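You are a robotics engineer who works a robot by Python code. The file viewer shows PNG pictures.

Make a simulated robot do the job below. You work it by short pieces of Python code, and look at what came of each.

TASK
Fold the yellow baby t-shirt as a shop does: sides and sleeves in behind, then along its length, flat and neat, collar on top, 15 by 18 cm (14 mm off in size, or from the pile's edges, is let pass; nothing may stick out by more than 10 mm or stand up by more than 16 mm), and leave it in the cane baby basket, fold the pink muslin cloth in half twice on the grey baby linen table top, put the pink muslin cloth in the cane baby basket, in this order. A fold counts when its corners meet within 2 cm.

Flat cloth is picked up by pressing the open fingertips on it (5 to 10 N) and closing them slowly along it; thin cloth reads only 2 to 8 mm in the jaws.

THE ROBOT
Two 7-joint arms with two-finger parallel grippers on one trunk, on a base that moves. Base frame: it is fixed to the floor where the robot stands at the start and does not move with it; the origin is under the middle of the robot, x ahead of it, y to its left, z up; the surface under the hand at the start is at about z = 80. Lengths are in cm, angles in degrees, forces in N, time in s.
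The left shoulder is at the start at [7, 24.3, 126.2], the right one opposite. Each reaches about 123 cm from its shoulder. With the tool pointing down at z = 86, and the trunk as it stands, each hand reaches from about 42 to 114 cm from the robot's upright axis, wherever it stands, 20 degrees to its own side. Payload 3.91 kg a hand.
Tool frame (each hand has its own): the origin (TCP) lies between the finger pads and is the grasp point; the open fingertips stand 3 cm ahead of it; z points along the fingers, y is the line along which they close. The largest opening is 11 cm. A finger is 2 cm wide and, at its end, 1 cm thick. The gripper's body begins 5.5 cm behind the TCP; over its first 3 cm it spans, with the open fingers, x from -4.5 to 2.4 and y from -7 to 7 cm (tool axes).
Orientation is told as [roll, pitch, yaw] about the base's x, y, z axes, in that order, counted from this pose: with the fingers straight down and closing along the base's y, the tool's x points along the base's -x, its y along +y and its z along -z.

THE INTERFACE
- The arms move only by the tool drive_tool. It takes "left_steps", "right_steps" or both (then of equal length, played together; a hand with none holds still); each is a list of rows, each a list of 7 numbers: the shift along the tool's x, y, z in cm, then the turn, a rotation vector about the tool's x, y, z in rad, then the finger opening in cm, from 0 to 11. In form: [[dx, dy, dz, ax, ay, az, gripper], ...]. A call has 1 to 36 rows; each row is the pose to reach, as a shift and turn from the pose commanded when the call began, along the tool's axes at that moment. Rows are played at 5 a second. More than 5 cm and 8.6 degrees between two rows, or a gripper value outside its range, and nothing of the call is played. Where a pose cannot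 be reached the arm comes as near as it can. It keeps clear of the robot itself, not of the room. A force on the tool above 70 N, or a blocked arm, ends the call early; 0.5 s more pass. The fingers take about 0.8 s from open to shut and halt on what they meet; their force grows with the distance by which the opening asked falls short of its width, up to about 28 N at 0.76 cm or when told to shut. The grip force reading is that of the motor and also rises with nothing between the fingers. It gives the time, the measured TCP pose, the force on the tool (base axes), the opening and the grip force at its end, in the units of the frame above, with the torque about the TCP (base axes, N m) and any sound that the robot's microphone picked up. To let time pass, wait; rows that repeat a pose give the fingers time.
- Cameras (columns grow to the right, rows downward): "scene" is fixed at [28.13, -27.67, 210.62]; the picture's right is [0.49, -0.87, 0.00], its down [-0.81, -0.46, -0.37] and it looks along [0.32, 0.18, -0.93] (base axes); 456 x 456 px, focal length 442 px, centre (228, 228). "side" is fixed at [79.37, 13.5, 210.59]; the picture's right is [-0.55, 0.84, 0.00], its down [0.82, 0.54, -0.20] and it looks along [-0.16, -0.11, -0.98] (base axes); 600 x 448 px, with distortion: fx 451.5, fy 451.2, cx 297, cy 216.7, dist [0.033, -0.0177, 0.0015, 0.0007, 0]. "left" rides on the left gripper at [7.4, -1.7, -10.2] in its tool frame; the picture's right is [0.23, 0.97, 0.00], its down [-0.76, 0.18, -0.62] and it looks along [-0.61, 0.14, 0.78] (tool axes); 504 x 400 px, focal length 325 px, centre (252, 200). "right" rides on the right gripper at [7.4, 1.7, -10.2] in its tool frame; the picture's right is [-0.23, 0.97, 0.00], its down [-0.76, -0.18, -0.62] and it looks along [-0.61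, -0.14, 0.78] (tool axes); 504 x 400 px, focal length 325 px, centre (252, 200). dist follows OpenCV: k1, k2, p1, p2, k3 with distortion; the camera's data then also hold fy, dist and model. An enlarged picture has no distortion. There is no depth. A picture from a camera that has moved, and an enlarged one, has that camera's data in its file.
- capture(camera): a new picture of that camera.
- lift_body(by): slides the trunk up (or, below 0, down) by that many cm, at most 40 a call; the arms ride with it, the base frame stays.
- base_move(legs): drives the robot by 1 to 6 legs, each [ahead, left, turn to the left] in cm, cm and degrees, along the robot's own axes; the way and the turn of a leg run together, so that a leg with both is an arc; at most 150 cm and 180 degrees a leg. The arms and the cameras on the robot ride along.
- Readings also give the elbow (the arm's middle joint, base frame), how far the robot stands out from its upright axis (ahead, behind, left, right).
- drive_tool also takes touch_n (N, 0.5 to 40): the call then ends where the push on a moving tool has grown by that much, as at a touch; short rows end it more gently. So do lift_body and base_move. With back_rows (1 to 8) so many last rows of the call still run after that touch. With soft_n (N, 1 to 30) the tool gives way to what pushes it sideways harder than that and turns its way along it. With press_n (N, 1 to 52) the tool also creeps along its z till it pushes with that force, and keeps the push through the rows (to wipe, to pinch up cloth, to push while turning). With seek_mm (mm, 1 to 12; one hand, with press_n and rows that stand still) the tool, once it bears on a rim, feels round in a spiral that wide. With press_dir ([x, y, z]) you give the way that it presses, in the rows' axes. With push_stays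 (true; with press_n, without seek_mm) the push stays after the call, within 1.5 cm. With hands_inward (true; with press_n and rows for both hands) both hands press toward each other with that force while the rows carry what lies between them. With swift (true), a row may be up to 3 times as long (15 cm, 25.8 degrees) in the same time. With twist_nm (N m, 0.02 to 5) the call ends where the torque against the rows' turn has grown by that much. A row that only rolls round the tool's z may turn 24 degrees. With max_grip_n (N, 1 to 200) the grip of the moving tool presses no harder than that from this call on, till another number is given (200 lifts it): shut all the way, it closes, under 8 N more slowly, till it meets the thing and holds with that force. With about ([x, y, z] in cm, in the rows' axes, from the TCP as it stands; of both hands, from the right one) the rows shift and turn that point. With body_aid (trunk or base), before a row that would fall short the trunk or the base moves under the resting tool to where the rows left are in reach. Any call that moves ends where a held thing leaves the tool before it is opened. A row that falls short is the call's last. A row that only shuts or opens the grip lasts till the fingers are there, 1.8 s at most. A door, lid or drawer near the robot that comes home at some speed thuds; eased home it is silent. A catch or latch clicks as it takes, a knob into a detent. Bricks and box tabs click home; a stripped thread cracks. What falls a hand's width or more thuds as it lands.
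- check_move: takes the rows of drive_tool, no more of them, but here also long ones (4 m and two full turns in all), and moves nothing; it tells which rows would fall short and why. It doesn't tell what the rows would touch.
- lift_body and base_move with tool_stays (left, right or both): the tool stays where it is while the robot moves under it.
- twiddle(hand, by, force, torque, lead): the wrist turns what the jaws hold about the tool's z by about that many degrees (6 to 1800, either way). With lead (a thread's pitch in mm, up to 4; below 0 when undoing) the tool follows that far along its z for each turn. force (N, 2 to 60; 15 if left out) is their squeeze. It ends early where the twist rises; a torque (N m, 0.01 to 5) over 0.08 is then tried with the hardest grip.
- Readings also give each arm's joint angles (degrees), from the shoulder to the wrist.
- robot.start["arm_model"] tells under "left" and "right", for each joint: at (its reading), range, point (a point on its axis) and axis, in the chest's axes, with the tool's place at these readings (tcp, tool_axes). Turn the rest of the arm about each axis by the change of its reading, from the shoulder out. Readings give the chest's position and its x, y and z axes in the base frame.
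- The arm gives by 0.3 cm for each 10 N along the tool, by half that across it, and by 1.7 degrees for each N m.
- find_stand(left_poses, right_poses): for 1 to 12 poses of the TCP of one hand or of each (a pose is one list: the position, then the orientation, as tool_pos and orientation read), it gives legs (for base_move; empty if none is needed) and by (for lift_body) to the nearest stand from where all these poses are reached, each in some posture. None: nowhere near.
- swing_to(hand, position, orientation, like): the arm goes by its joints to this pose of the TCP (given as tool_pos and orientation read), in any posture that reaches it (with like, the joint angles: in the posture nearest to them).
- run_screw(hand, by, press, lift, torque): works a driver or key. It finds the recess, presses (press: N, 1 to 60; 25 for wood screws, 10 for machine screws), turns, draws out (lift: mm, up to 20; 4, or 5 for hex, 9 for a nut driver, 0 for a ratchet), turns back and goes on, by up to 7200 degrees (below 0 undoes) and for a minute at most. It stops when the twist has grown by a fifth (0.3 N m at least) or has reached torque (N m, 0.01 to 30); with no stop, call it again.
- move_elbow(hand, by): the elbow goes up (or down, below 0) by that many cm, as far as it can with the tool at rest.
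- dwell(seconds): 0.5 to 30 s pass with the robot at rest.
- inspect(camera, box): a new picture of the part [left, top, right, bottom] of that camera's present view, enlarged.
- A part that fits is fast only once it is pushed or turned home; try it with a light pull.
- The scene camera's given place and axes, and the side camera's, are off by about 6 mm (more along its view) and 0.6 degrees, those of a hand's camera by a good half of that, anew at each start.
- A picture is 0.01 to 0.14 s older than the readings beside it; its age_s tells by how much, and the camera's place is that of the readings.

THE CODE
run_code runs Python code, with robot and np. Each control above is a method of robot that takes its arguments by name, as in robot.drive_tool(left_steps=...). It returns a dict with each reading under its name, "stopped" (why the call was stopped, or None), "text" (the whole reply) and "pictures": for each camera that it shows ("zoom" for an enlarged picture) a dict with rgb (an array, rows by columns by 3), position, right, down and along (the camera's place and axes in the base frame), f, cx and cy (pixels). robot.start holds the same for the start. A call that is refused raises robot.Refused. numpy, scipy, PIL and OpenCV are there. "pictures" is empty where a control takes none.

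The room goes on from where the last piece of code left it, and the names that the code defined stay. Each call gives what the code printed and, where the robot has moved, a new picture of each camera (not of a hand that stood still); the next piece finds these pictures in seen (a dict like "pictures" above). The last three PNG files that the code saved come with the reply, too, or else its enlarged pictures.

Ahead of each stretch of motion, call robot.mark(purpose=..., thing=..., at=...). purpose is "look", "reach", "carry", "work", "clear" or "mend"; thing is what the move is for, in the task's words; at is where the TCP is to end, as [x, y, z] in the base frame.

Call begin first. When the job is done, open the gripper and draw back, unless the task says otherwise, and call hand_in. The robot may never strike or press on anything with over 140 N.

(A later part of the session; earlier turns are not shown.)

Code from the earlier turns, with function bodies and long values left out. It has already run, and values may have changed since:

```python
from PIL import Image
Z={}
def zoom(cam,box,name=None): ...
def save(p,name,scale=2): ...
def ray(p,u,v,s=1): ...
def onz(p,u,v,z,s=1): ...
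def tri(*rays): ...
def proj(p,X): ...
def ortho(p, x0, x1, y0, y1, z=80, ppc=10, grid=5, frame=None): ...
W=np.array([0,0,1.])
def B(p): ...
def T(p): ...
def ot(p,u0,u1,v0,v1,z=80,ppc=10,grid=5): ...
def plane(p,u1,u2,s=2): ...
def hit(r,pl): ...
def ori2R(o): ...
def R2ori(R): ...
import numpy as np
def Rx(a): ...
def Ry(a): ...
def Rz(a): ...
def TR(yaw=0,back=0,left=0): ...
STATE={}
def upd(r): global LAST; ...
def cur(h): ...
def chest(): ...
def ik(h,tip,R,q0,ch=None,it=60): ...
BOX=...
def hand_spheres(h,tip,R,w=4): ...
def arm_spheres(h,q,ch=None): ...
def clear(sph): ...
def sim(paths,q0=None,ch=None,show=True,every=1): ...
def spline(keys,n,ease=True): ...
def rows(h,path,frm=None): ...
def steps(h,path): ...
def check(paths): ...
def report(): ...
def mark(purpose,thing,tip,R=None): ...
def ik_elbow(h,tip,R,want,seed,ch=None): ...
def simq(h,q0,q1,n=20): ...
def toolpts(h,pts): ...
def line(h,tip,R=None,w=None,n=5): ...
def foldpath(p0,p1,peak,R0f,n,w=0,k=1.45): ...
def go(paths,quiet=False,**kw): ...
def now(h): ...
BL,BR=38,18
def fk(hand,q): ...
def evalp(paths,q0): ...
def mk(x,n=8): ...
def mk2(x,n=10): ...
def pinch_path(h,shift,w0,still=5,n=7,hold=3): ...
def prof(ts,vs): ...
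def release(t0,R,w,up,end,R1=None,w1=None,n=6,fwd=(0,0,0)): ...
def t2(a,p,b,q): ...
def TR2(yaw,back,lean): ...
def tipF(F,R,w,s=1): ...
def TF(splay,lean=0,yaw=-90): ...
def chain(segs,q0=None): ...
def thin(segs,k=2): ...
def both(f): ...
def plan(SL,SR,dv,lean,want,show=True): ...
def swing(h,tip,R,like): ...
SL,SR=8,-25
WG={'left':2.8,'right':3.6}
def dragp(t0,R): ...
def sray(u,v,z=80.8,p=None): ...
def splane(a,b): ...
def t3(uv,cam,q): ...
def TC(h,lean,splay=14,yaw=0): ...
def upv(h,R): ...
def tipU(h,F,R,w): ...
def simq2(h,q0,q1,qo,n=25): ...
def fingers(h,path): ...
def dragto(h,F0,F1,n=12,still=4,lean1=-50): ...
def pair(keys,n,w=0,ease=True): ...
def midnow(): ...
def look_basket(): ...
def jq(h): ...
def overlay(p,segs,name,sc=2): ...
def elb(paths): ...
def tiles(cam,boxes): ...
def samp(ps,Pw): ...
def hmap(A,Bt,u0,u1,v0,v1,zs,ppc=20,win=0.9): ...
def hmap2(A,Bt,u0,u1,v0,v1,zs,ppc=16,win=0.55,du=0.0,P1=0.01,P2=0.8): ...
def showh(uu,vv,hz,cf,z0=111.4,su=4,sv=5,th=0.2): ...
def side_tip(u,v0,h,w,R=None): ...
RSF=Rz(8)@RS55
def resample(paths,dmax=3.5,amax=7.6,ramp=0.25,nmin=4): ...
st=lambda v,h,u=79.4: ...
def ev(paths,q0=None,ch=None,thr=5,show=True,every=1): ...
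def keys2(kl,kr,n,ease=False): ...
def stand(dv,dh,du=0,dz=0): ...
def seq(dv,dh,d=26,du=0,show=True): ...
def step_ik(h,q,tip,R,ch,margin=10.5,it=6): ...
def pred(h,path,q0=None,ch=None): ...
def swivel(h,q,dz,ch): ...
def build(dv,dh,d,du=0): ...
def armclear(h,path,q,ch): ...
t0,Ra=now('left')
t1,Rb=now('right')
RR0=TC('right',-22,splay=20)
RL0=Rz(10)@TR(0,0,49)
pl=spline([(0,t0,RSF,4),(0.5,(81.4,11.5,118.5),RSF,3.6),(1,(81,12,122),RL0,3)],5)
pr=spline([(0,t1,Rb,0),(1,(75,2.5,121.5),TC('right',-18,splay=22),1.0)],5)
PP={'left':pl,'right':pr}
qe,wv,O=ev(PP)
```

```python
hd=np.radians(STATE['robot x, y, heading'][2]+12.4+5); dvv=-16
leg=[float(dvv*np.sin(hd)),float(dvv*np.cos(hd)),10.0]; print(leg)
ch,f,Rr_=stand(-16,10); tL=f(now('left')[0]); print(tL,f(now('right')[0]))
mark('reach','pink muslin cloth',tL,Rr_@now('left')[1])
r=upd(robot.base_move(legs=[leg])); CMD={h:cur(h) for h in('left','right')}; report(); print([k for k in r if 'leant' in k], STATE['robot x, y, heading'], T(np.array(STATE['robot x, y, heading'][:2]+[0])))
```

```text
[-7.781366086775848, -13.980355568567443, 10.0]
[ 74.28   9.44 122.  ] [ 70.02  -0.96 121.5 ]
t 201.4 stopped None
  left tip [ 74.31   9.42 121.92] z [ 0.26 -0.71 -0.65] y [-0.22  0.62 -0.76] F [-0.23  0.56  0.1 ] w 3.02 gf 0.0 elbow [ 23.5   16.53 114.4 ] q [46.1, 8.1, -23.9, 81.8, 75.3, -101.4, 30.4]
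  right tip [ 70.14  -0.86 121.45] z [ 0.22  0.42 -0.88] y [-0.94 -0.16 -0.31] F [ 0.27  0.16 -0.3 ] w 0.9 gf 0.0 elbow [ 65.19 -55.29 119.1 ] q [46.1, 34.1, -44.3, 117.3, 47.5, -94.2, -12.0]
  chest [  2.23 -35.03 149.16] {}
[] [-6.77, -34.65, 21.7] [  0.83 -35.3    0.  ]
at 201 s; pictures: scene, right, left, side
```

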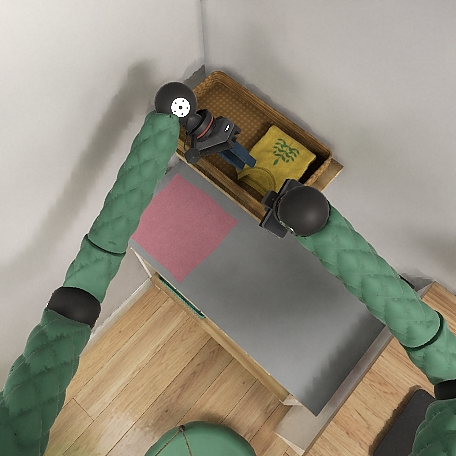

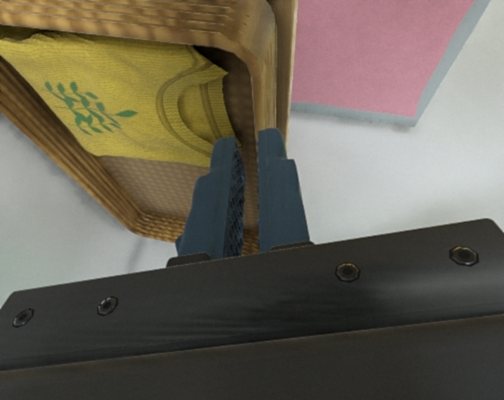

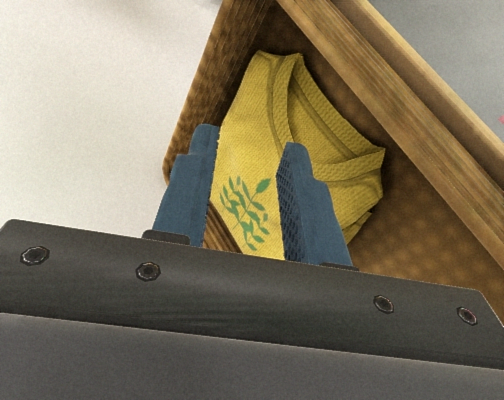

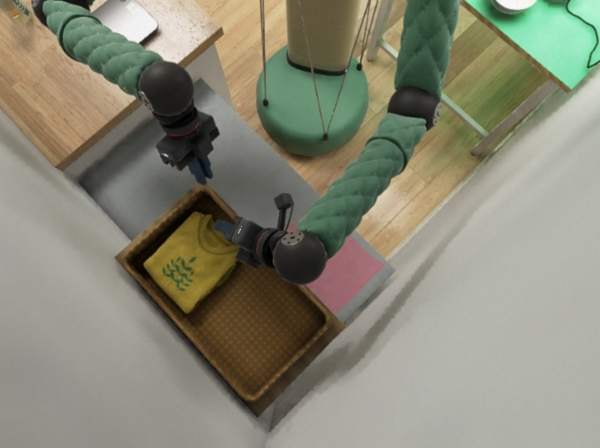

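```python
print(BL,BR,SL,SR)
def plan1(d=29,bN=18,bF=28,lend=26,peak=8.5,cN=(49.5,13.45),cF=(75.1,13.5)):
    tl,Rl=now('left'); tr_,Rr=now('right'); RN=TR2(0,bN,0); RFa=TR2(0,bF,0)
    zN=80.14+np.sin(np.radians(bN)); zF=80.14+np.sin(np.radians(bF))
    kl=[(0,tl,Rl,3),(0.22,(63,13,119.5),TR2(14,14,36),2.4),(0.55,(53,15,102),TR2(6,18,14),1.8),(0.85,(49.3,13.7,87),RN,1.6),(1,(cN[0]-0.6,cN[1],zN+2.0),RN,1.6)]
    kr=[(0,tr_,Rr,0.9),(0.22,(66,-6,117),Ry(-22)@TR(72,18,0),1.2),(0.5,(65,-7,100),Ry(-30)@TR(35,8,0),1.6),(0.78,(69.5,3,86.5),TR2(6,bF+4,0),1.6),(1,(cF[0]-0.8,cF[1],zF+1.8),RFa,1.6)]
    return resample(keys2(kl,kr,80),dmax=4.2,amax=8.2),RN,RFa,zN,zF
PP,RN,RFa,zN,zF=plan1(); print(len(PP['left']))
def rest(qe,d=29,lend=26,show=True):
    S_=[('pull',keys2([(0,(49.5,13.5,zN),RN,0),(1,(49.9,13.5-d,81.3),TR2(0,18,-8),0)],[(0,(75.1,13.5,zF),RFa,0),(1,(75.5,13.5-d,81.5),TR2(0,30,-8),0)],4))]
    S_.append(('fold1',{'left':foldpath((49.9,13.5-d,81.3),(49.9,39.2-d,81),8.5,lambda s:TR2(0,18+10*np.sin(np.pi*s),-8+(lend+8)*s),8),'right':foldpath((75.5,13.5-d,81.5),(75.5,39.2-d,81),8.5,lambda s:TR2(0,30+22*np.sin(np.pi*s),-8+(lend+8)*s),8)}))
    vl=39-d-1.2; vr=39-d-12.3
    S_.append(('regrip',keys2([(0,(50.1,39.2-d,81),TR2(0,18,lend),2),(0.4,(56,vl+3,84),Ry(-15)@TR(-40,20,15),2),(0.75,(68,vl+1,82),TC('left',-8,splay=26),2),(1,(74.6,vl,80.7),TC('left',0,splay=26),2)],
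            [(0,(75.9,39.2-d,81),TR2(0,30,lend),2),(0.4,(75,vr+6,82.5),TR(35,34,8),2),(1,(74.6,vr,80.7),TC('right',0,splay=26),2)],8)))
    S_.append(('fold2',{h:foldpath((74.6,v,80.7),(48.6,v,81),8,lambda s,h=h:TC(h,-35*min(1,s*3.5),splay=26-12*s),8) for h,v in(('left',vl),('right',vr))}))
    for nm,p in S_:
        print(nm,end=' '); qe,wv,O=ev(p,qe,thr=4.5)
    return qe
for dz in(0,10):
    print('== right elbow +',dz); q0={'left':jq('left'),'right':swivel('right',jq('right'),dz,chest()) if dz else jq('right')}
    print(q0['right'].round()); qe,wv,O=ev(PP,q0); rest(qe)
```

```text
38 18 8 -25
22
== right elbow + 0
[ 46.  34. -44. 117.  48. -94. -12.]
{'r arm shelf': (4.3, 21), 'r arm cab': (2.5, 16), 'r arm cabstuff': (-0.7, 15), 'r hand shelf': (4.0, 21)}
   left elbow v 17.2 22.6 z 104.4 113.9 end [ -8.  19. 104.] q [ 17.  31. -43. 102.  31. -75.   9.] q4max 110.0
   right elbow v -57.4 -33.2 z 100.9 118.5 end [ 46. -33. 105.] q [ 32.   2. -41.  66.  -5. -81.  72.] q4max 125.0
pull {'r arm cab': (2.1, 2), 'r arm cabstuff': (-1.3, 2)}
   left elbow v 3.5 15.4 z 97.3 102.1 end [-2.  3. 97.] q [ 11.  14. -59. 106.   2. -87.  25.] q4max 106.0
   right elbow v -63.5 -40.7 z 100.5 102.3 end [ 43. -63. 101.] q [ 10.  27. -32.  99.   3. -75.  72.] q4max 99.0
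fold1 {'r arm cab': (2.4, 2), 'r arm cabstuff': (-1.1, 2), 'r hand shelf': (4.1, 3), 'arms': (2.9, 3)}
   left elbow v 4.8 17.7 z 97.6 103.4 end [ -7.  18. 103.] q [ 16.  29. -38.  94.  58. -71.   0.] q4max 115.0
   right elbow v -62.2 -26.8 z 100.8 107.7 end [ 46. -27. 108.] q [ 37.  -4. -42.  51. -16. -94.  63.] q4max 100.0
regrip {'l arm shelf': (1.8, 7), 'l arm rimF': (3.6, 7), 'l hand shelf': (2.8, 6), 'l hand rimF': (4.2, 6), 'r arm shelf': (2.8, 4), 'r arm cab': (3.8, 2), 'r arm cabstuff': (1.2, 3), 'r hand shelf': (2.5, 4)}
   left elbow v 14.0 21.5 z 104.0 114.6 end [ 27.  14. 115.] q [ 48.   6. -57.  44.  69. -79. -98.] q4max 96.0
   right elbow v -57.7 -35.0 z 102.2 108.3 end [ 56. -58. 108.] q [ 29.  30. -49.  83.  51. -60. -22.] q4max 88.0
fold2 {'l arm shelf': (1.8, 0), 'l arm rimF': (3.3, 0), 'l hand shelf': (1.5, 0), 'l hand rimF': (3.0, 0), 'r arm shelf': (4.2, 0), 'r arm cab': (1.0, 7), 'r arm cabstuff': (-1.4, 6), 'r hand shelf': (3.9, 0)}
   left elbow v 17.2 23.1 z 106.8 112.0 end [-12.  22. 107.] q [ 15.  38. -49. 102.  46. -47. -87.] q4max 103.0
   right elbow v -60.4 -57.4 z 99.4 107.9 end [ 41. -57.  99.] q [ 14.  21. -62. 106. -14. -83.   4.] q4max 110.0
== right elbow + 10
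[ 59.  42. -62. 117.  55. -83.  -3.]
{'r arm shelf': (4.3, 21), 'r arm wshelf': (2.1, 0), 'r hand shelf': (4.0, 21)}
   left elbow v 17.2 22.6 z 104.4 113.9 end [ -8.  19. 104.] q [ 17.  31. -43. 102.  31. -75.   9.] q4max 110.0
   right elbow v -60.0 -34.8 z 106.6 128.6 end [ 53. -35. 109.] q [ 40.   8. -58.  66.   9. -81.  83.] q4max 125.0
pull {'r arm cabstuff': (4.4, 1)}
   left elbow v 3.5 15.4 z 97.3 102.1 end [-2.  3. 97.] q [ 11.  14. -59. 106.   2. -87.  25.] q4max 106.0
   right elbow v -66.3 -42.8 z 106.3 108.4 end [ 53. -66. 108.] q [ 22.  37. -52.  99.  10. -73.  88.] q4max 99.0
fold1 {'r hand shelf': (4.1, 3), 'arms': (4.3, 3)}
   left elbow v 4.8 17.7 z 97.6 103.4 end [ -7.  18. 103.] q [ 16.  29. -38.  94.  58. -71.   0.] q4max 115.0
   right elbow v -64.8 -28.0 z 107.2 110.6 end [ 51. -28. 111.] q [ 43.   1. -58.  51.   1. -96.  71.] q4max 100.0
regrip {'l arm shelf': (1.8, 7), 'l arm rimF': (3.6, 7), 'l hand shelf': (2.8, 6), 'l hand rimF': (4.2, 6), 'r arm shelf': (2.8, 4), 'r hand shelf': (2.5, 4)}
   left elbow v 14.0 21.5 z 104.0 114.6 end [ 27.  14. 115.] q [ 48.   6. -57.  44.  69. -79. -98.] q4max 96.0
   right elbow v -58.3 -36.6 z 107.3 114.9 end [ 62. -58. 115.] q [ 40.  36. -68.  83.  58. -50. -14.] q4max 88.0
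fold2 {'l arm shelf': (1.8, 0), 'l arm rimF': (3.3, 0), 'l hand shelf': (1.5, 0), 'l hand rimF': (3.0, 0), 'r arm shelf': (4.2, 0), 'r arm cabstuff': (2.1, 7), 'r hand shelf': (3.9, 0)}
   left elbow v 17.2 23.1 z 106.8 112.0 end [-12.  22. 107.] q [ 15.  38. -49. 102.  46. -47. -87.] q4max 103.0
   right elbow v -60.2 -55.3 z 104.0 114.5 end [ 51. -55. 104.] q [ 26.  25. -77. 106.  -7. -85.  17.] q4max 110.0
at 201 s; pictures: none, as the robot has not moved
```

```python
def plan1(Rk,pk,bN=18,bF=28,cN=(49.5,13.45),cF=(75.1,13.5)):
    tl,Rl=now('left'); tr_,Rr=now('right'); RN=TR2(0,bN,0); RFa=TR2(0,bF,0)
    zN=80.14+np.sin(np.radians(bN)); zF=80.14+np.sin(np.radians(bF))
    kl=[(0,tl,Rl,3),(0.25,(61,15,119.5),TR2(14,16,34),2.4),(0.55,(52,16,102),TR2(6,18,14),1.8),(0.85,(49.1,13.7,87),RN,1.6),(1,(cN[0]-0.6,cN[1],zN+2.0),RN,1.6)]
    kr=[(0,tr_,Rr,0.9),(0.28,pk,Rk,1.2),(0.55,(63,-7,99),Ry(-20)@TR(24,4,0),1.6),(0.8,(69.5,3,86.5),TR2(4,bF+3,0),1.6),(1,(cF[0]-0.8,cF[1],zF+1.8),RFa,1.6)]
    return resample(keys2(kl,kr,80),dmax=4.2,amax=8.2)
for Rk,pk in((TR(60,5,0),(61,-6,117)),(TR(60,-5,0),(61,-8,117)),(Rx(-10)@TR(60,0,0),(60,-10,117))):
    PP=plan1(Rk,pk); print('==',len(PP['left']),Rk[:,2].round(2)); qe,wv,O=ev(PP); print([int(x[1][2]) for x in O['right']])
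```

```text
== 24 [ 0.04  0.08 -1.  ]
{'r arm shelf': (3.5, 23), 'r arm wshelf': (3.7, 7), 'r hand shelf': (4.0, 23)}
   left elbow v 17.1 23.0 z 104.2 114.1 end [ -8.  19. 104.] q [ 16.  31. -43. 102.  31. -75.   9.] q4max 110.0
   right elbow v -56.7 -35.0 z 111.0 124.7 end [ 57. -35. 112.] q [ 45.  11. -69.  66.  17. -80.  90.] q4max 119.0
[118, 118, 118, 121, 122, 123, 124, 124, 123, 122, 121, 120, 118, 117, 116, 114, 113, 112, 111, 111, 110, 111, 111, 112]
== 25 [-0.04 -0.08 -1.  ]
{'r arm shelf': (2.3, 24), 'r arm rimF': (3.9, 24), 'r arm rimR': (3.9, 24), 'r arm wshelf': (1.0, 7), 'r hand shelf': (4.0, 24)}
   left elbow v 17.0 23.0 z 104.2 114.1 end [ -8.  19. 104.] q [ 16.  31. -43. 102.  31. -75.   9.] q4max 110.0
   right elbow v -56.0 -34.6 z 114.4 130.4 end [ 59. -35. 115.] q [ 50.  12. -77.  66.  23. -78.  94.] q4max 117.0
[118, 118, 121, 124, 127, 129, 130, 130, 129, 128, 127, 126, 125, 123, 122, 120, 119, 117, 116, 115, 114, 114, 114, 114, 114]
== 25 [ 0.   -0.17 -0.98]
{'r arm shelf': (1.5, 24), 'r arm rimF': (3.0, 24), 'r arm rimR': (3.0, 24), 'r arm wshelf': (-0.5, 7), 'r hand shelf': (4.0, 24)}
   left elbow v 17.0 23.0 z 104.2 114.2 end [ -8.  19. 104.] q [ 16.  31. -43. 102.  31. -75.   9.] q4max 110.0
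   right elbow v -55.5 -34.0 z 117.1 135.1 end [ 61. -34. 117.] q [ 53.  13. -84.  66.  28. -76.  98.] q4max 118.0
[118, 119, 122, 126, 130, 132, 134, 135, 134, 133, 132, 131, 129, 128, 126, 125, 123, 121, 120, 119, 118, 117, 117, 117, 117]
at 201 s; pictures: none, as the robot has not moved
```

```python
BOX['wshelf']=([78,-150,126],[97,-52,145])
ps=robot.capture(camera='scene')['pictures']['scene']
a,b=BOX['wshelf']; segs=[((78,-52.7,130),(96,-52.7,130),'red'),((78,-52.7,130),(78,-80,130),'red'),((46,-53,94),(70,-53,94),'cyan'),((70,-53,94),(70,-74,94),'cyan')]
overlay(ps,segs,'a.png')
def plan1(Rk,pk,bN=18,bF=28,cN=(49.5,13.45),cF=(75.1,13.5)):
    tl,Rl=now('left'); tr_,Rr=now('right'); RN=TR2(0,bN,0); RFa=TR2(0,bF,0)
    zN=80.14+np.sin(np.radians(bN)); zF=80.14+np.sin(np.radians(bF))
    kl=[(0,tl,Rl,3),(0.25,(61,15,119.5),TR2(14,16,34),2.4),(0.55,(52,16,102),TR2(6,18,14),1.8),(0.85,(49.1,13.7,87),RN,1.6),(1,(cN[0]-0.6,cN[1],zN+2.0),RN,1.6)]
    kr=[(0,tr_,Rr,0.9),(0.16,(63,-3,119),Ry(-14)@TR(85,18,0),1.2),(0.42,pk,Rk,1.6),(0.63,(62,-5,95),Ry(-20)@TR(20,4,0),1.6),(0.83,(69.5,4,86),TR2(4,bF+3,0),1.6),(1,(cF[0]-0.8,cF[1],zF+1.8),RFa,1.6)]
    return resample(keys2(kl,kr,80),dmax=4.2,amax=8.2)
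for Rk,pk in((TR(50,2,0),(59,-7,110)),(TR(50,-3,0),(58,-7,110)),(TR(50,4,0),(57,-7,112))):
    PP=plan1(Rk,pk); print('==',len(PP['left']),Rk[:,2].round(2)); qe,wv,O=ev(PP); print([x[1].round().astype(int).tolist() for x in O['right'][::2]])
```

```text
== 24 [ 0.02  0.03 -1.  ]
{'r arm shelf': (3.7, 23), 'r arm wshelf': (4.7, 7), 'r hand shelf': (4.0, 23)}
   left elbow v 17.3 23.0 z 104.2 113.9 end [ -8.  19. 104.] q [ 16.  31. -43. 102.  31. -75.   9.] q4max 110.0
   right elbow v -55.6 -35.0 z 110.3 121.0 end [ 56. -35. 112.] q [ 44.  10. -67.  66.  16. -80.  89.] q4max 123.0
[[65, -55, 118], [64, -54, 116], [65, -54, 118], [67, -55, 121], [67, -56, 121], [66, -56, 119], [64, -56, 117], [62, -55, 115], [61, -54, 112], [59, -50, 111], [58, -44, 110], [57, -37, 111]]
== 25 [-0.03 -0.04 -1.  ]
{'r arm shelf': (3.1, 24), 'r arm rimF': (4.7, 24), 'r arm rimR': (4.7, 24), 'r arm wshelf': (2.6, 8), 'r hand shelf': (4.0, 24)}
   left elbow v 17.3 23.0 z 104.2 113.9 end [ -8.  19. 104.] q [ 16.  31. -43. 102.  31. -75.   9.] q4max 110.0
   right elbow v -55.0 -34.9 z 112.1 123.3 end [ 58. -35. 113.] q [ 47.  11. -71.  66.  19. -79.  91.] q4max 123.0
[[65, -55, 118], [64, -54, 117], [65, -54, 118], [68, -54, 122], [68, -54, 123], [67, -54, 122], [66, -55, 120], [65, -55, 118], [63, -54, 116], [62, -52, 114], [60, -47, 112], [59, -40, 112], [58, -35, 113]]
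== 24 [ 0.04  0.05 -1.  ]
{'r arm shelf': (3.5, 23), 'r arm wshelf': (4.1, 7), 'r hand shelf': (4.0, 23)}
   left elbow v 17.3 23.0 z 104.2 113.9 end [ -8.  19. 104.] q [ 16.  31. -43. 102.  31. -75.   9.] q4max 110.0
   right elbow v -55.4 -35.0 z 111.0 121.6 end [ 57. -35. 112.] q [ 45.  11. -69.  66.  17. -80.  90.] q4max 124.0
[[65, -55, 118], [64, -54, 117], [65, -54, 118], [67, -55, 121], [67, -55, 121], [66, -55, 120], [65, -55, 118], [63, -55, 115], [61, -54, 113], [60, -50, 112], [59, -44, 111], [57, -37, 112]]
at 201 s; pictures: a.png
```

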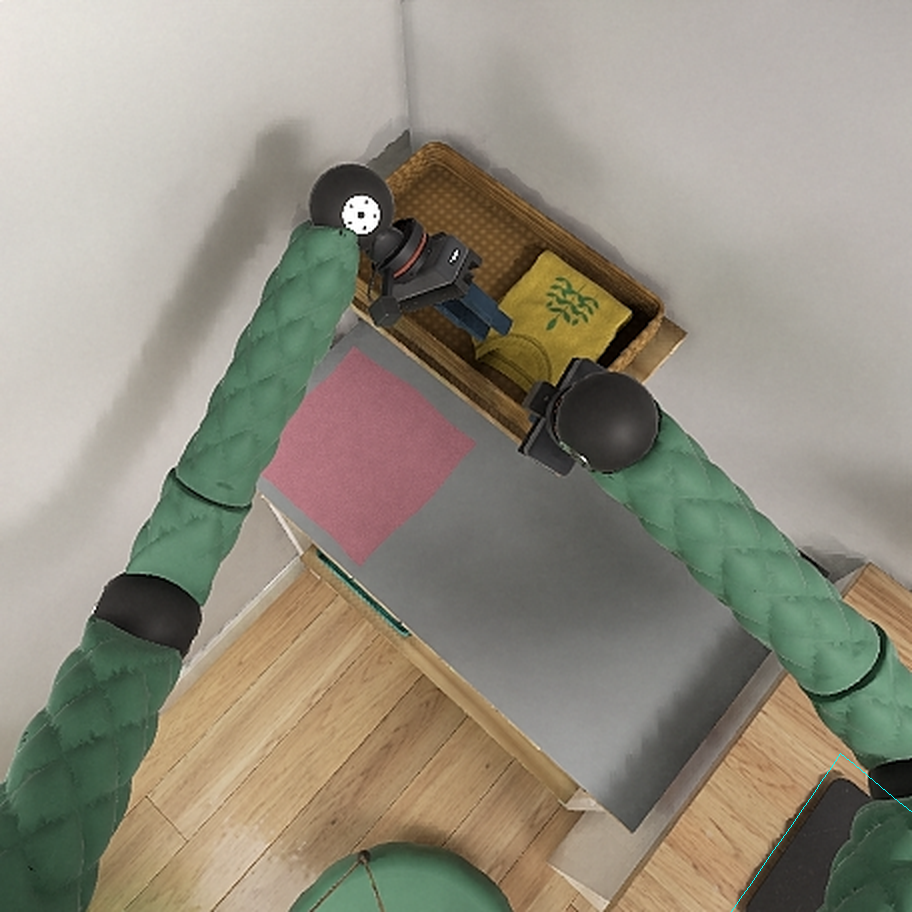

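```python
PP=plan1(TR(50,2,0),(59,-7,110))
mark('reach','pink muslin cloth',PP['left'][-1][0],RN)
r=go(PP); print([k for k in r if 'leant' in k])
for h in('left','right'): Z[h]=robot.capture(camera=h)['pictures'][h]
A=ot(Z['left'],45,57,7,19,ppc=45,z=80.1,grid=1); Bq=ot(Z['right'],70,82,7,19,ppc=45,z=80.1,grid=1)
Image.fromarray(np.hstack([A,Bq])).save('b.png')
```

```text
t 207.4 stopped None
  left tip [48.9  13.45 82.38] z [ 0.31 -0.   -0.95] y [-0.  1. -0.] F [-1.18 -0.67  1.7 ] w 1.62 gf 0.1 elbow [ -8.22  18.77 104.3 ] q [16.3, 31.1, -43.0, 102.9, 30.5, -75.1, 9.5]
  right tip [74.34 13.5  82.31] z [ 0.47  0.   -0.88] y [-0.  1.  0.] F [ 0.07  0.63 -0.7 ] w 1.51 gf 0.1 elbow [ 56.51 -35.8  112.2 ] q [45.0, 11.3, -68.5, 67.6, 16.9, -80.1, 89.9]
  chest [  1.8  -34.64 149.17] {}
[]
at 207 s; pictures: scene, right, left, side, b.png
```

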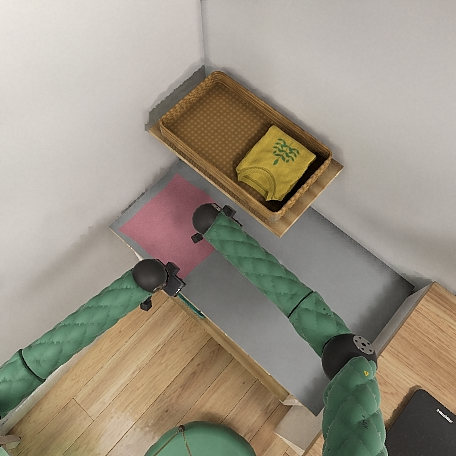

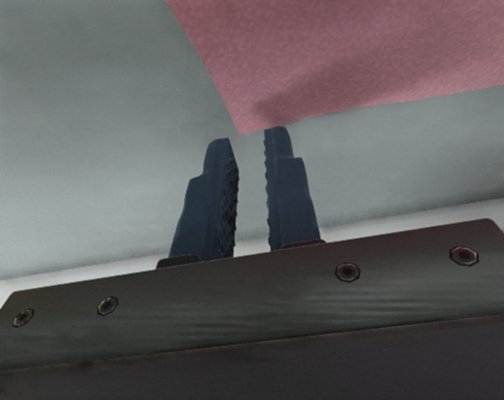

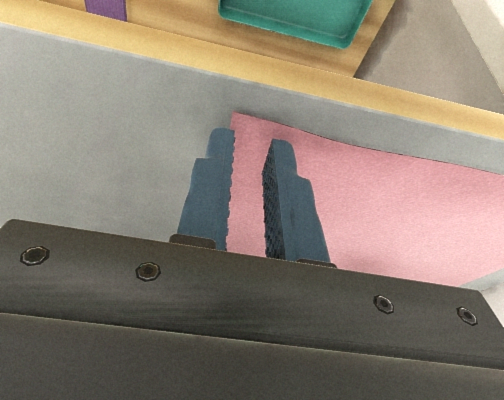

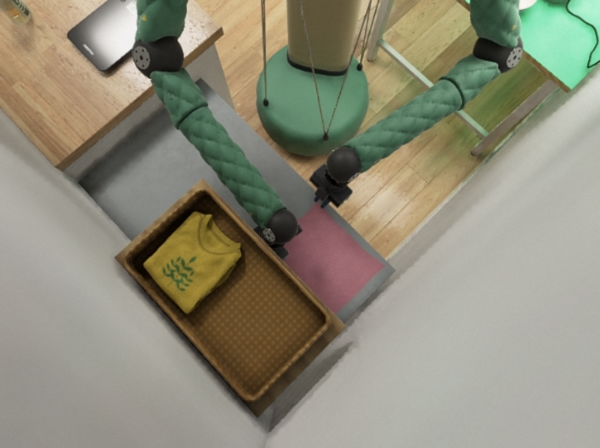

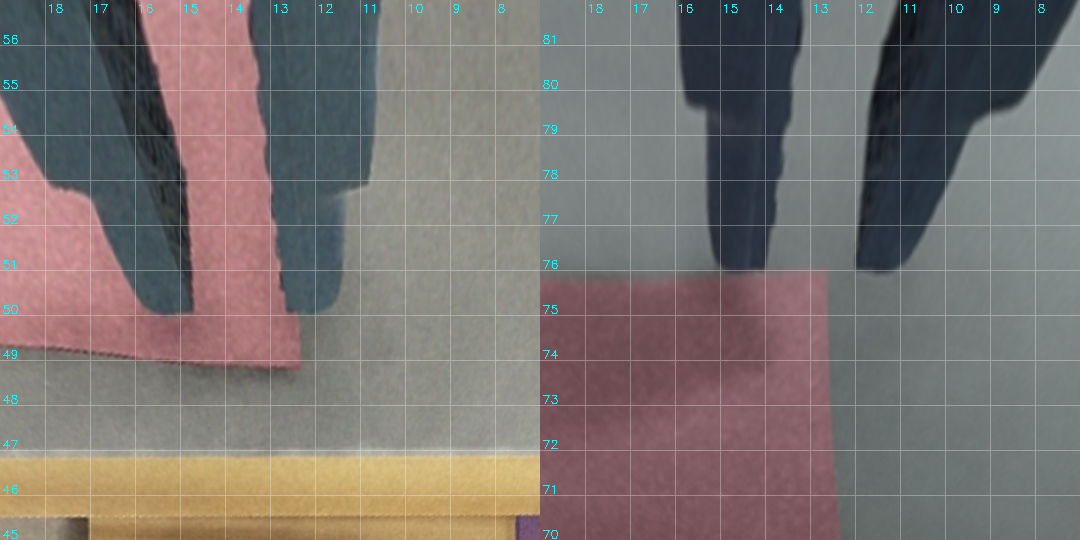

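```python
tN=np.array([50.3,13.57,80.85]); tF=np.array([75.6,13.77,81.0])
mark('reach','pink muslin cloth',tN,RN)
r=go({'left':line('left',tN,RN,1.6,3),'right':line('right',tF,RFa,1.6,3)},quiet=True)
mark('work','pink muslin cloth',tN+np.array([0.1,0.8,-0.4]),RN)
r=go({h:pinch_path(h,(0,0.8,0),1.6,still=4,n=6,hold=3) for h in('left','right')},press_n=7); print([k for k in r if 'leant' in k])
save(zoom('left',[190,80,320,183],'l1'),'a.png'); save(zoom('right',[180,80,310,183],'r1'),'b.png')
```

```text
t 211.5 stopped None
  left tip [50.5  14.37 80.44] z [ 0.31 -0.   -0.95] y [-0.  1. -0.] F [-0.89 -1.53  5.1 ] w 0.0 gf 13.7 elbow [ -6.68  18.29 104.01] q [17.5, 29.7, -43.3, 98.7, 30.7, -73.0, 7.9]
  right tip [76.02 14.58 80.59] z [ 0.47 -0.   -0.88] y [-0.  1. -0.] F [0.47 1.13 6.7 ] w 0.0 gf 8.3 elbow [ 55.74 -33.72 112.5 ] q [45.6, 9.0, -68.1, 61.4, 16.6, -76.7, 88.3]
  chest [  1.65 -34.75 149.16] {}
[]
at 211 s; pictures: scene, right, left, side, a.png, b.png
```

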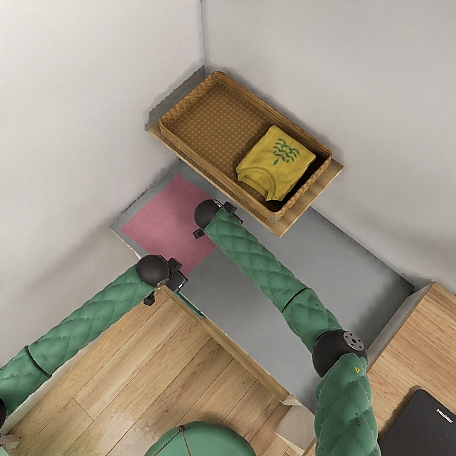

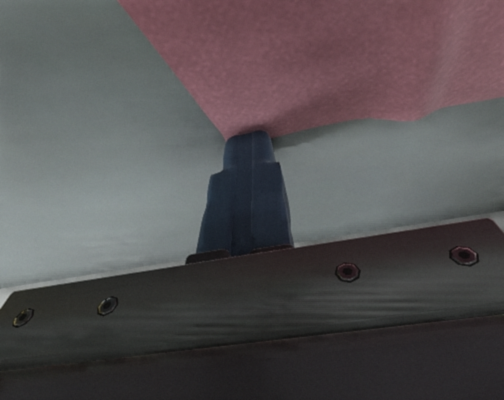

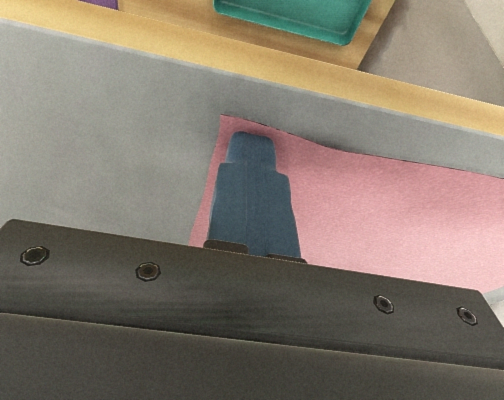

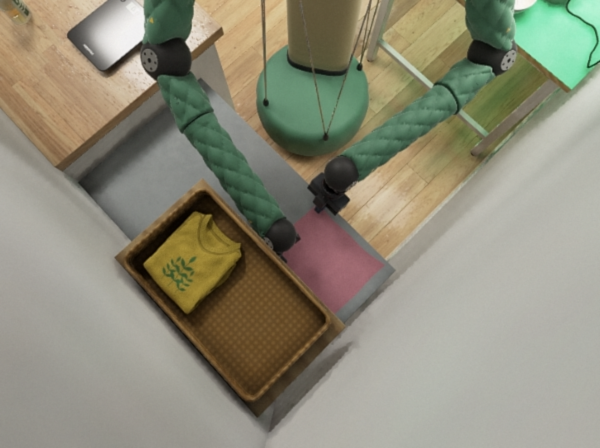

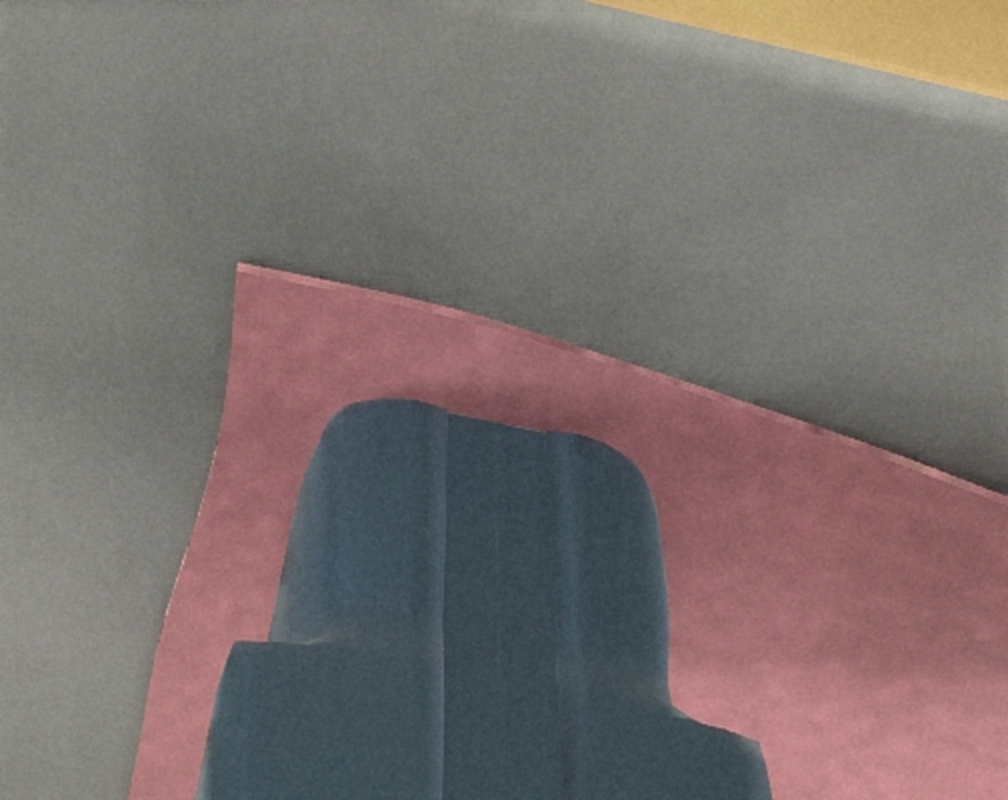

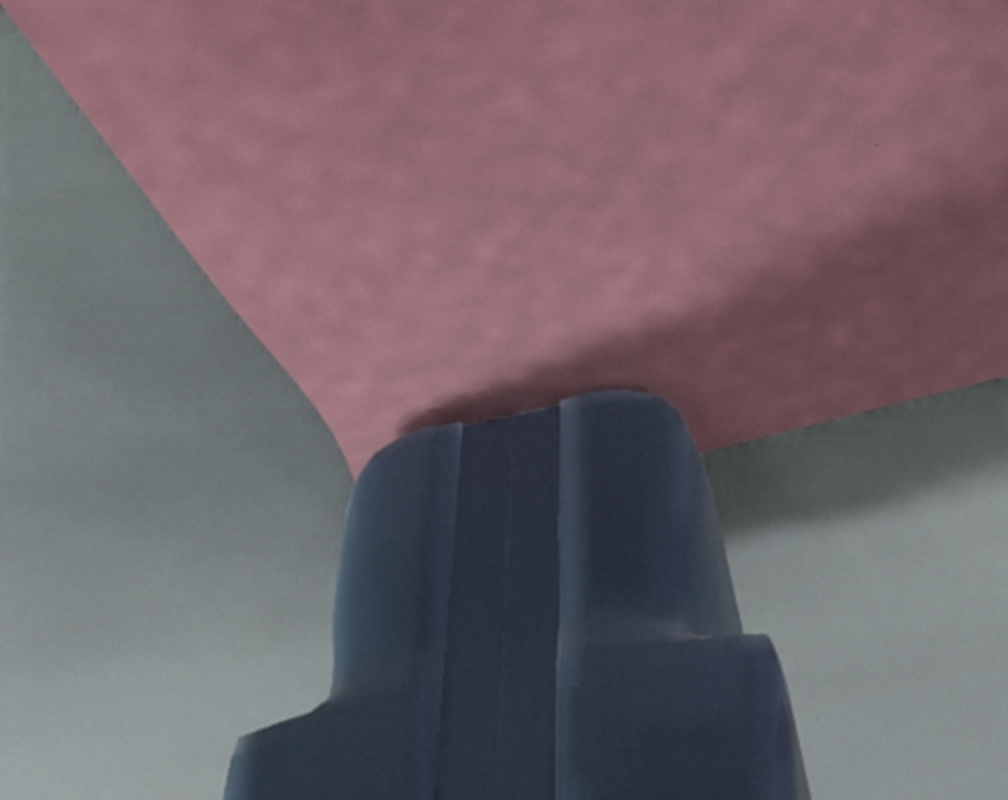

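```python
z=zoom('right',[270,30,504,180],'r2'); save(z,'a.png')
for h in('left','right'): Z[h]=robot.capture(camera=h)['pictures'][h]
Bq=ot(Z['right'],66,80,9,29,ppc=50,z=80.1,grid=1); Image.fromarray(np.clip((Bq/255.)**0.8*300,0,255).astype(np.uint8)).save('b.png')
A=ot(Z['left'],45,59,9,29,ppc=50,z=80.1,grid=1); Image.fromarray(A).save('c.png')
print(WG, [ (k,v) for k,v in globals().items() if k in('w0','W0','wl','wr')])
```

```text
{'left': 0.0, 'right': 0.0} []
at 211 s; pictures: a.png, b.png, c.png
```

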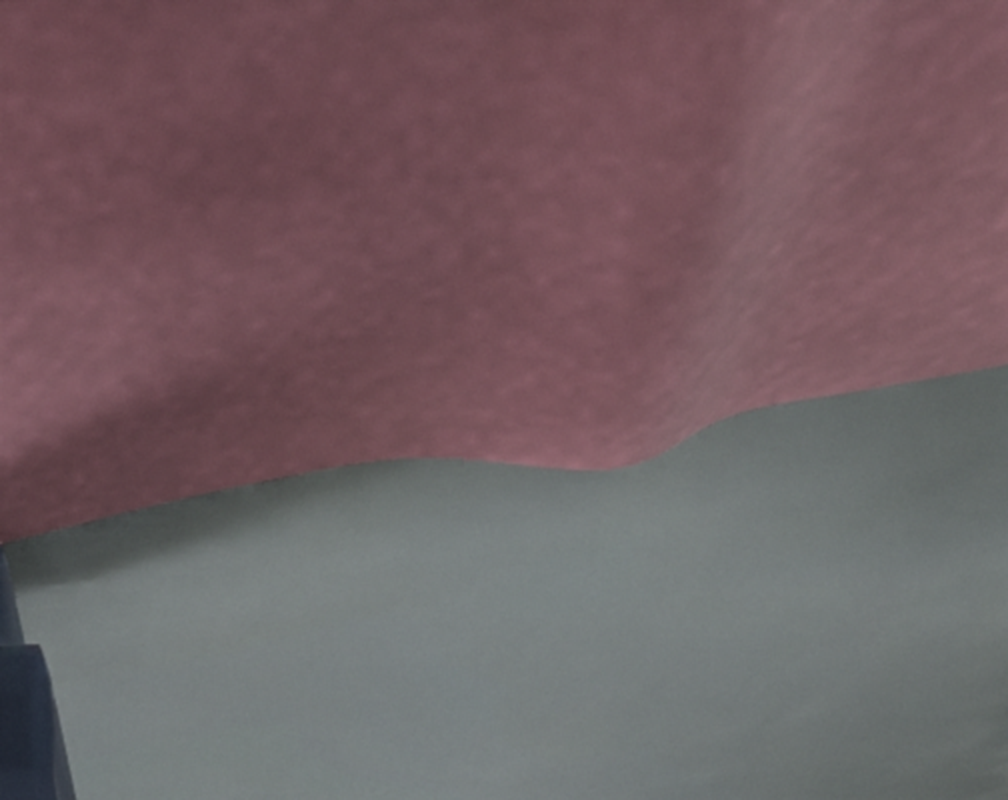

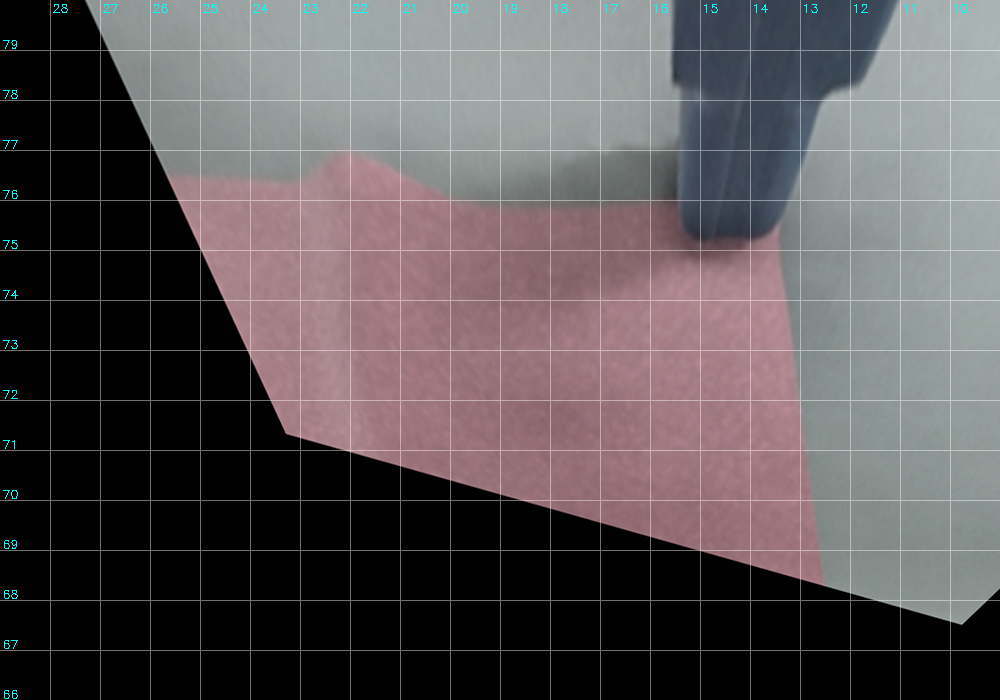

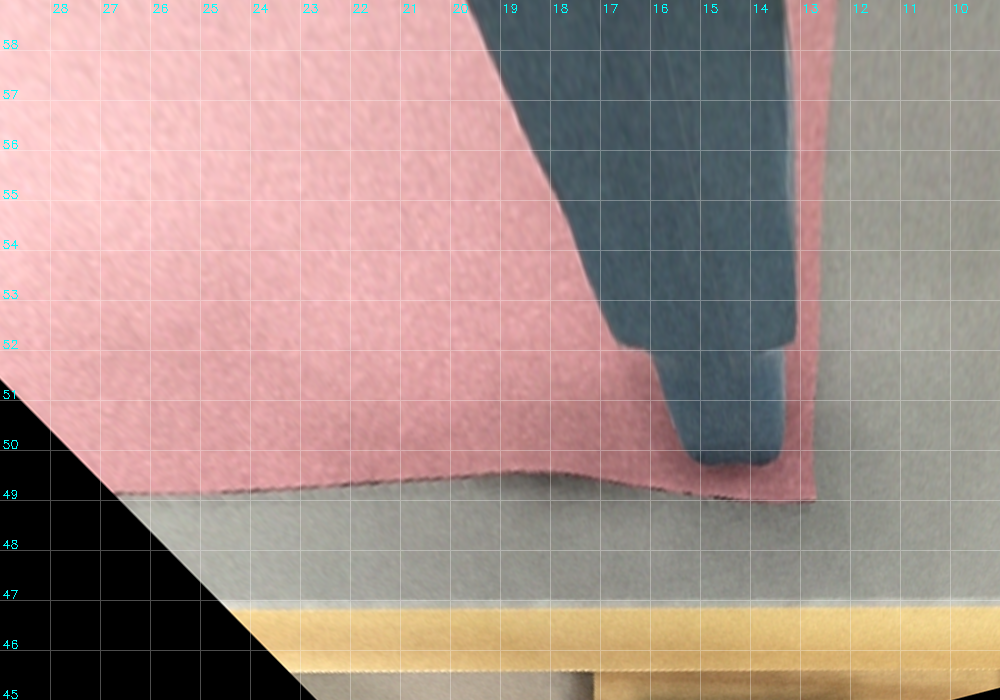

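```python
w0=4.2
tN=np.array([50.35,15.3,80.85]); tF=np.array([75.25,16.0,81.0])
def reopen(h,t,R):
    t0,_=now(h)
    return [(t0+W*0.7,R,0),(t0+W*1.1,R,0),((t0+t)/2+W*1.0,R,2.5),(t+W*0.6,R,w0),(t+W*0.3,R,w0),(t,R,w0)]
mark('mend','pink muslin cloth',tN,RN)
r=go({'left':reopen('left',tN,RN),'right':reopen('right',tF,RFa)})
for h in('left','right'): Z[h]=robot.capture(camera=h)['pictures'][h]
A=ot(Z['left'],45,57,8,20,ppc=45,z=80.1,grid=1); Bq=ot(Z['right'],70,82,8,20,ppc=45,z=80.1,grid=1)
Image.fromarray(np.hstack([A,Bq])).save('b.png')
```

```text
t 212.9 stopped None
  left tip [50.37 15.24 80.82] z [ 0.31 -0.   -0.95] y [-0.  1. -0.] F [-1.16 -0.77  1.5 ] w 4.25 gf 0.0 elbow [ -6.89  18.76 104.3 ] q [17.6, 30.2, -42.9, 98.9, 31.5, -73.3, 7.5]
  right tip [75.18 16.01 80.91] z [ 0.47  0.   -0.88] y [-0.  1.  0.] F [-0.09  0.39 -0.4 ] w 4.21 gf 0.0 elbow [ 55.19 -32.61 112.5 ] q [45.7, 7.7, -67.5, 60.7, 16.4, -77.2, 88.2]
  chest [  1.82 -34.62 149.16] {}
at 213 s; pictures: scene, right, left, side, b.png
```

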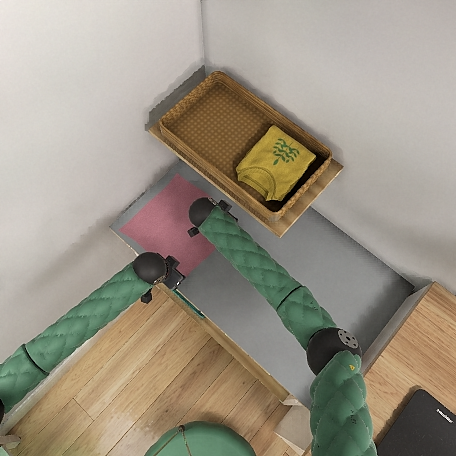

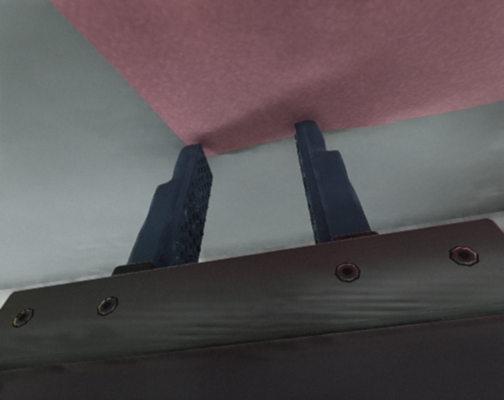

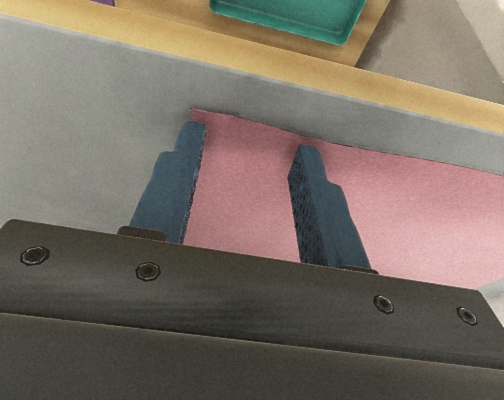

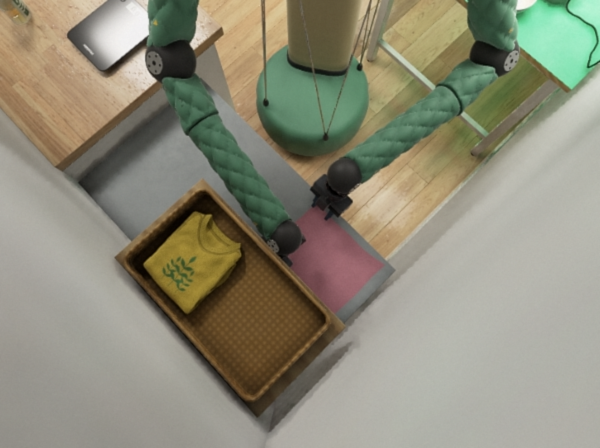

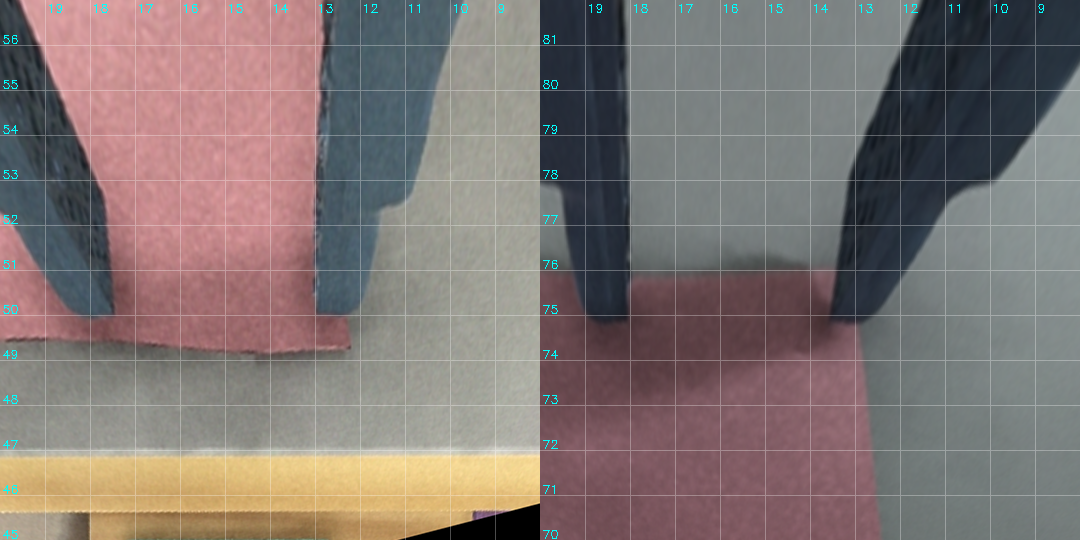

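```python
def pinch2(h,off,w0,still=4,n=9,hold=3,shift=(0,0,0)):
    t0,R=now(h); t0=t0+np.array(off); p=[(t0,R,w0)]*still
    for i in range(1,n+1): p.append((t0+np.array(shift)*i/n,R,w0*(1-i/n)))
    return p+[p[-1]]*hold
mark('work','pink muslin cloth',tN+np.array([0.45,-0.1,-0.4]),RN)
r=go({'left':pinch2('left',(0.3,-0.1,0),4.2),'right':pinch2('right',(0,-0.1,0),4.2)},press_n=7); print([k for k in r if 'leant' in k])
save(zoom('left',[170,70,340,205],'l1'),'a.png'); save(zoom('right',[160,70,330,205],'r1'),'b.png')
```

```text
t 218.4 stopped None
  left tip [50.85 15.21 80.44] z [ 0.31  0.   -0.95] y [-0.  1.  0.] F [-1.53 -0.95  6.8 ] w 0.18 gf 14.6 elbow [ -6.31  18.48 104.2 ] q [17.9, 29.6, -43.1, 97.9, 31.0, -72.9, 7.3]
  right tip [75.59 15.94 80.59] z [ 0.47 -0.   -0.88] y [-0.  1. -0.] F [-1.76 -0.39  7.6 ] w 0.97 gf 14.0 elbow [ 55.01 -32.24 112.5 ] q [45.6, 7.3, -67.3, 59.5, 15.9, -76.6, 87.7]
  chest [  1.64 -34.72 149.18] {}
[]
at 218 s; pictures: scene, right, left, side, a.png, b.png
```

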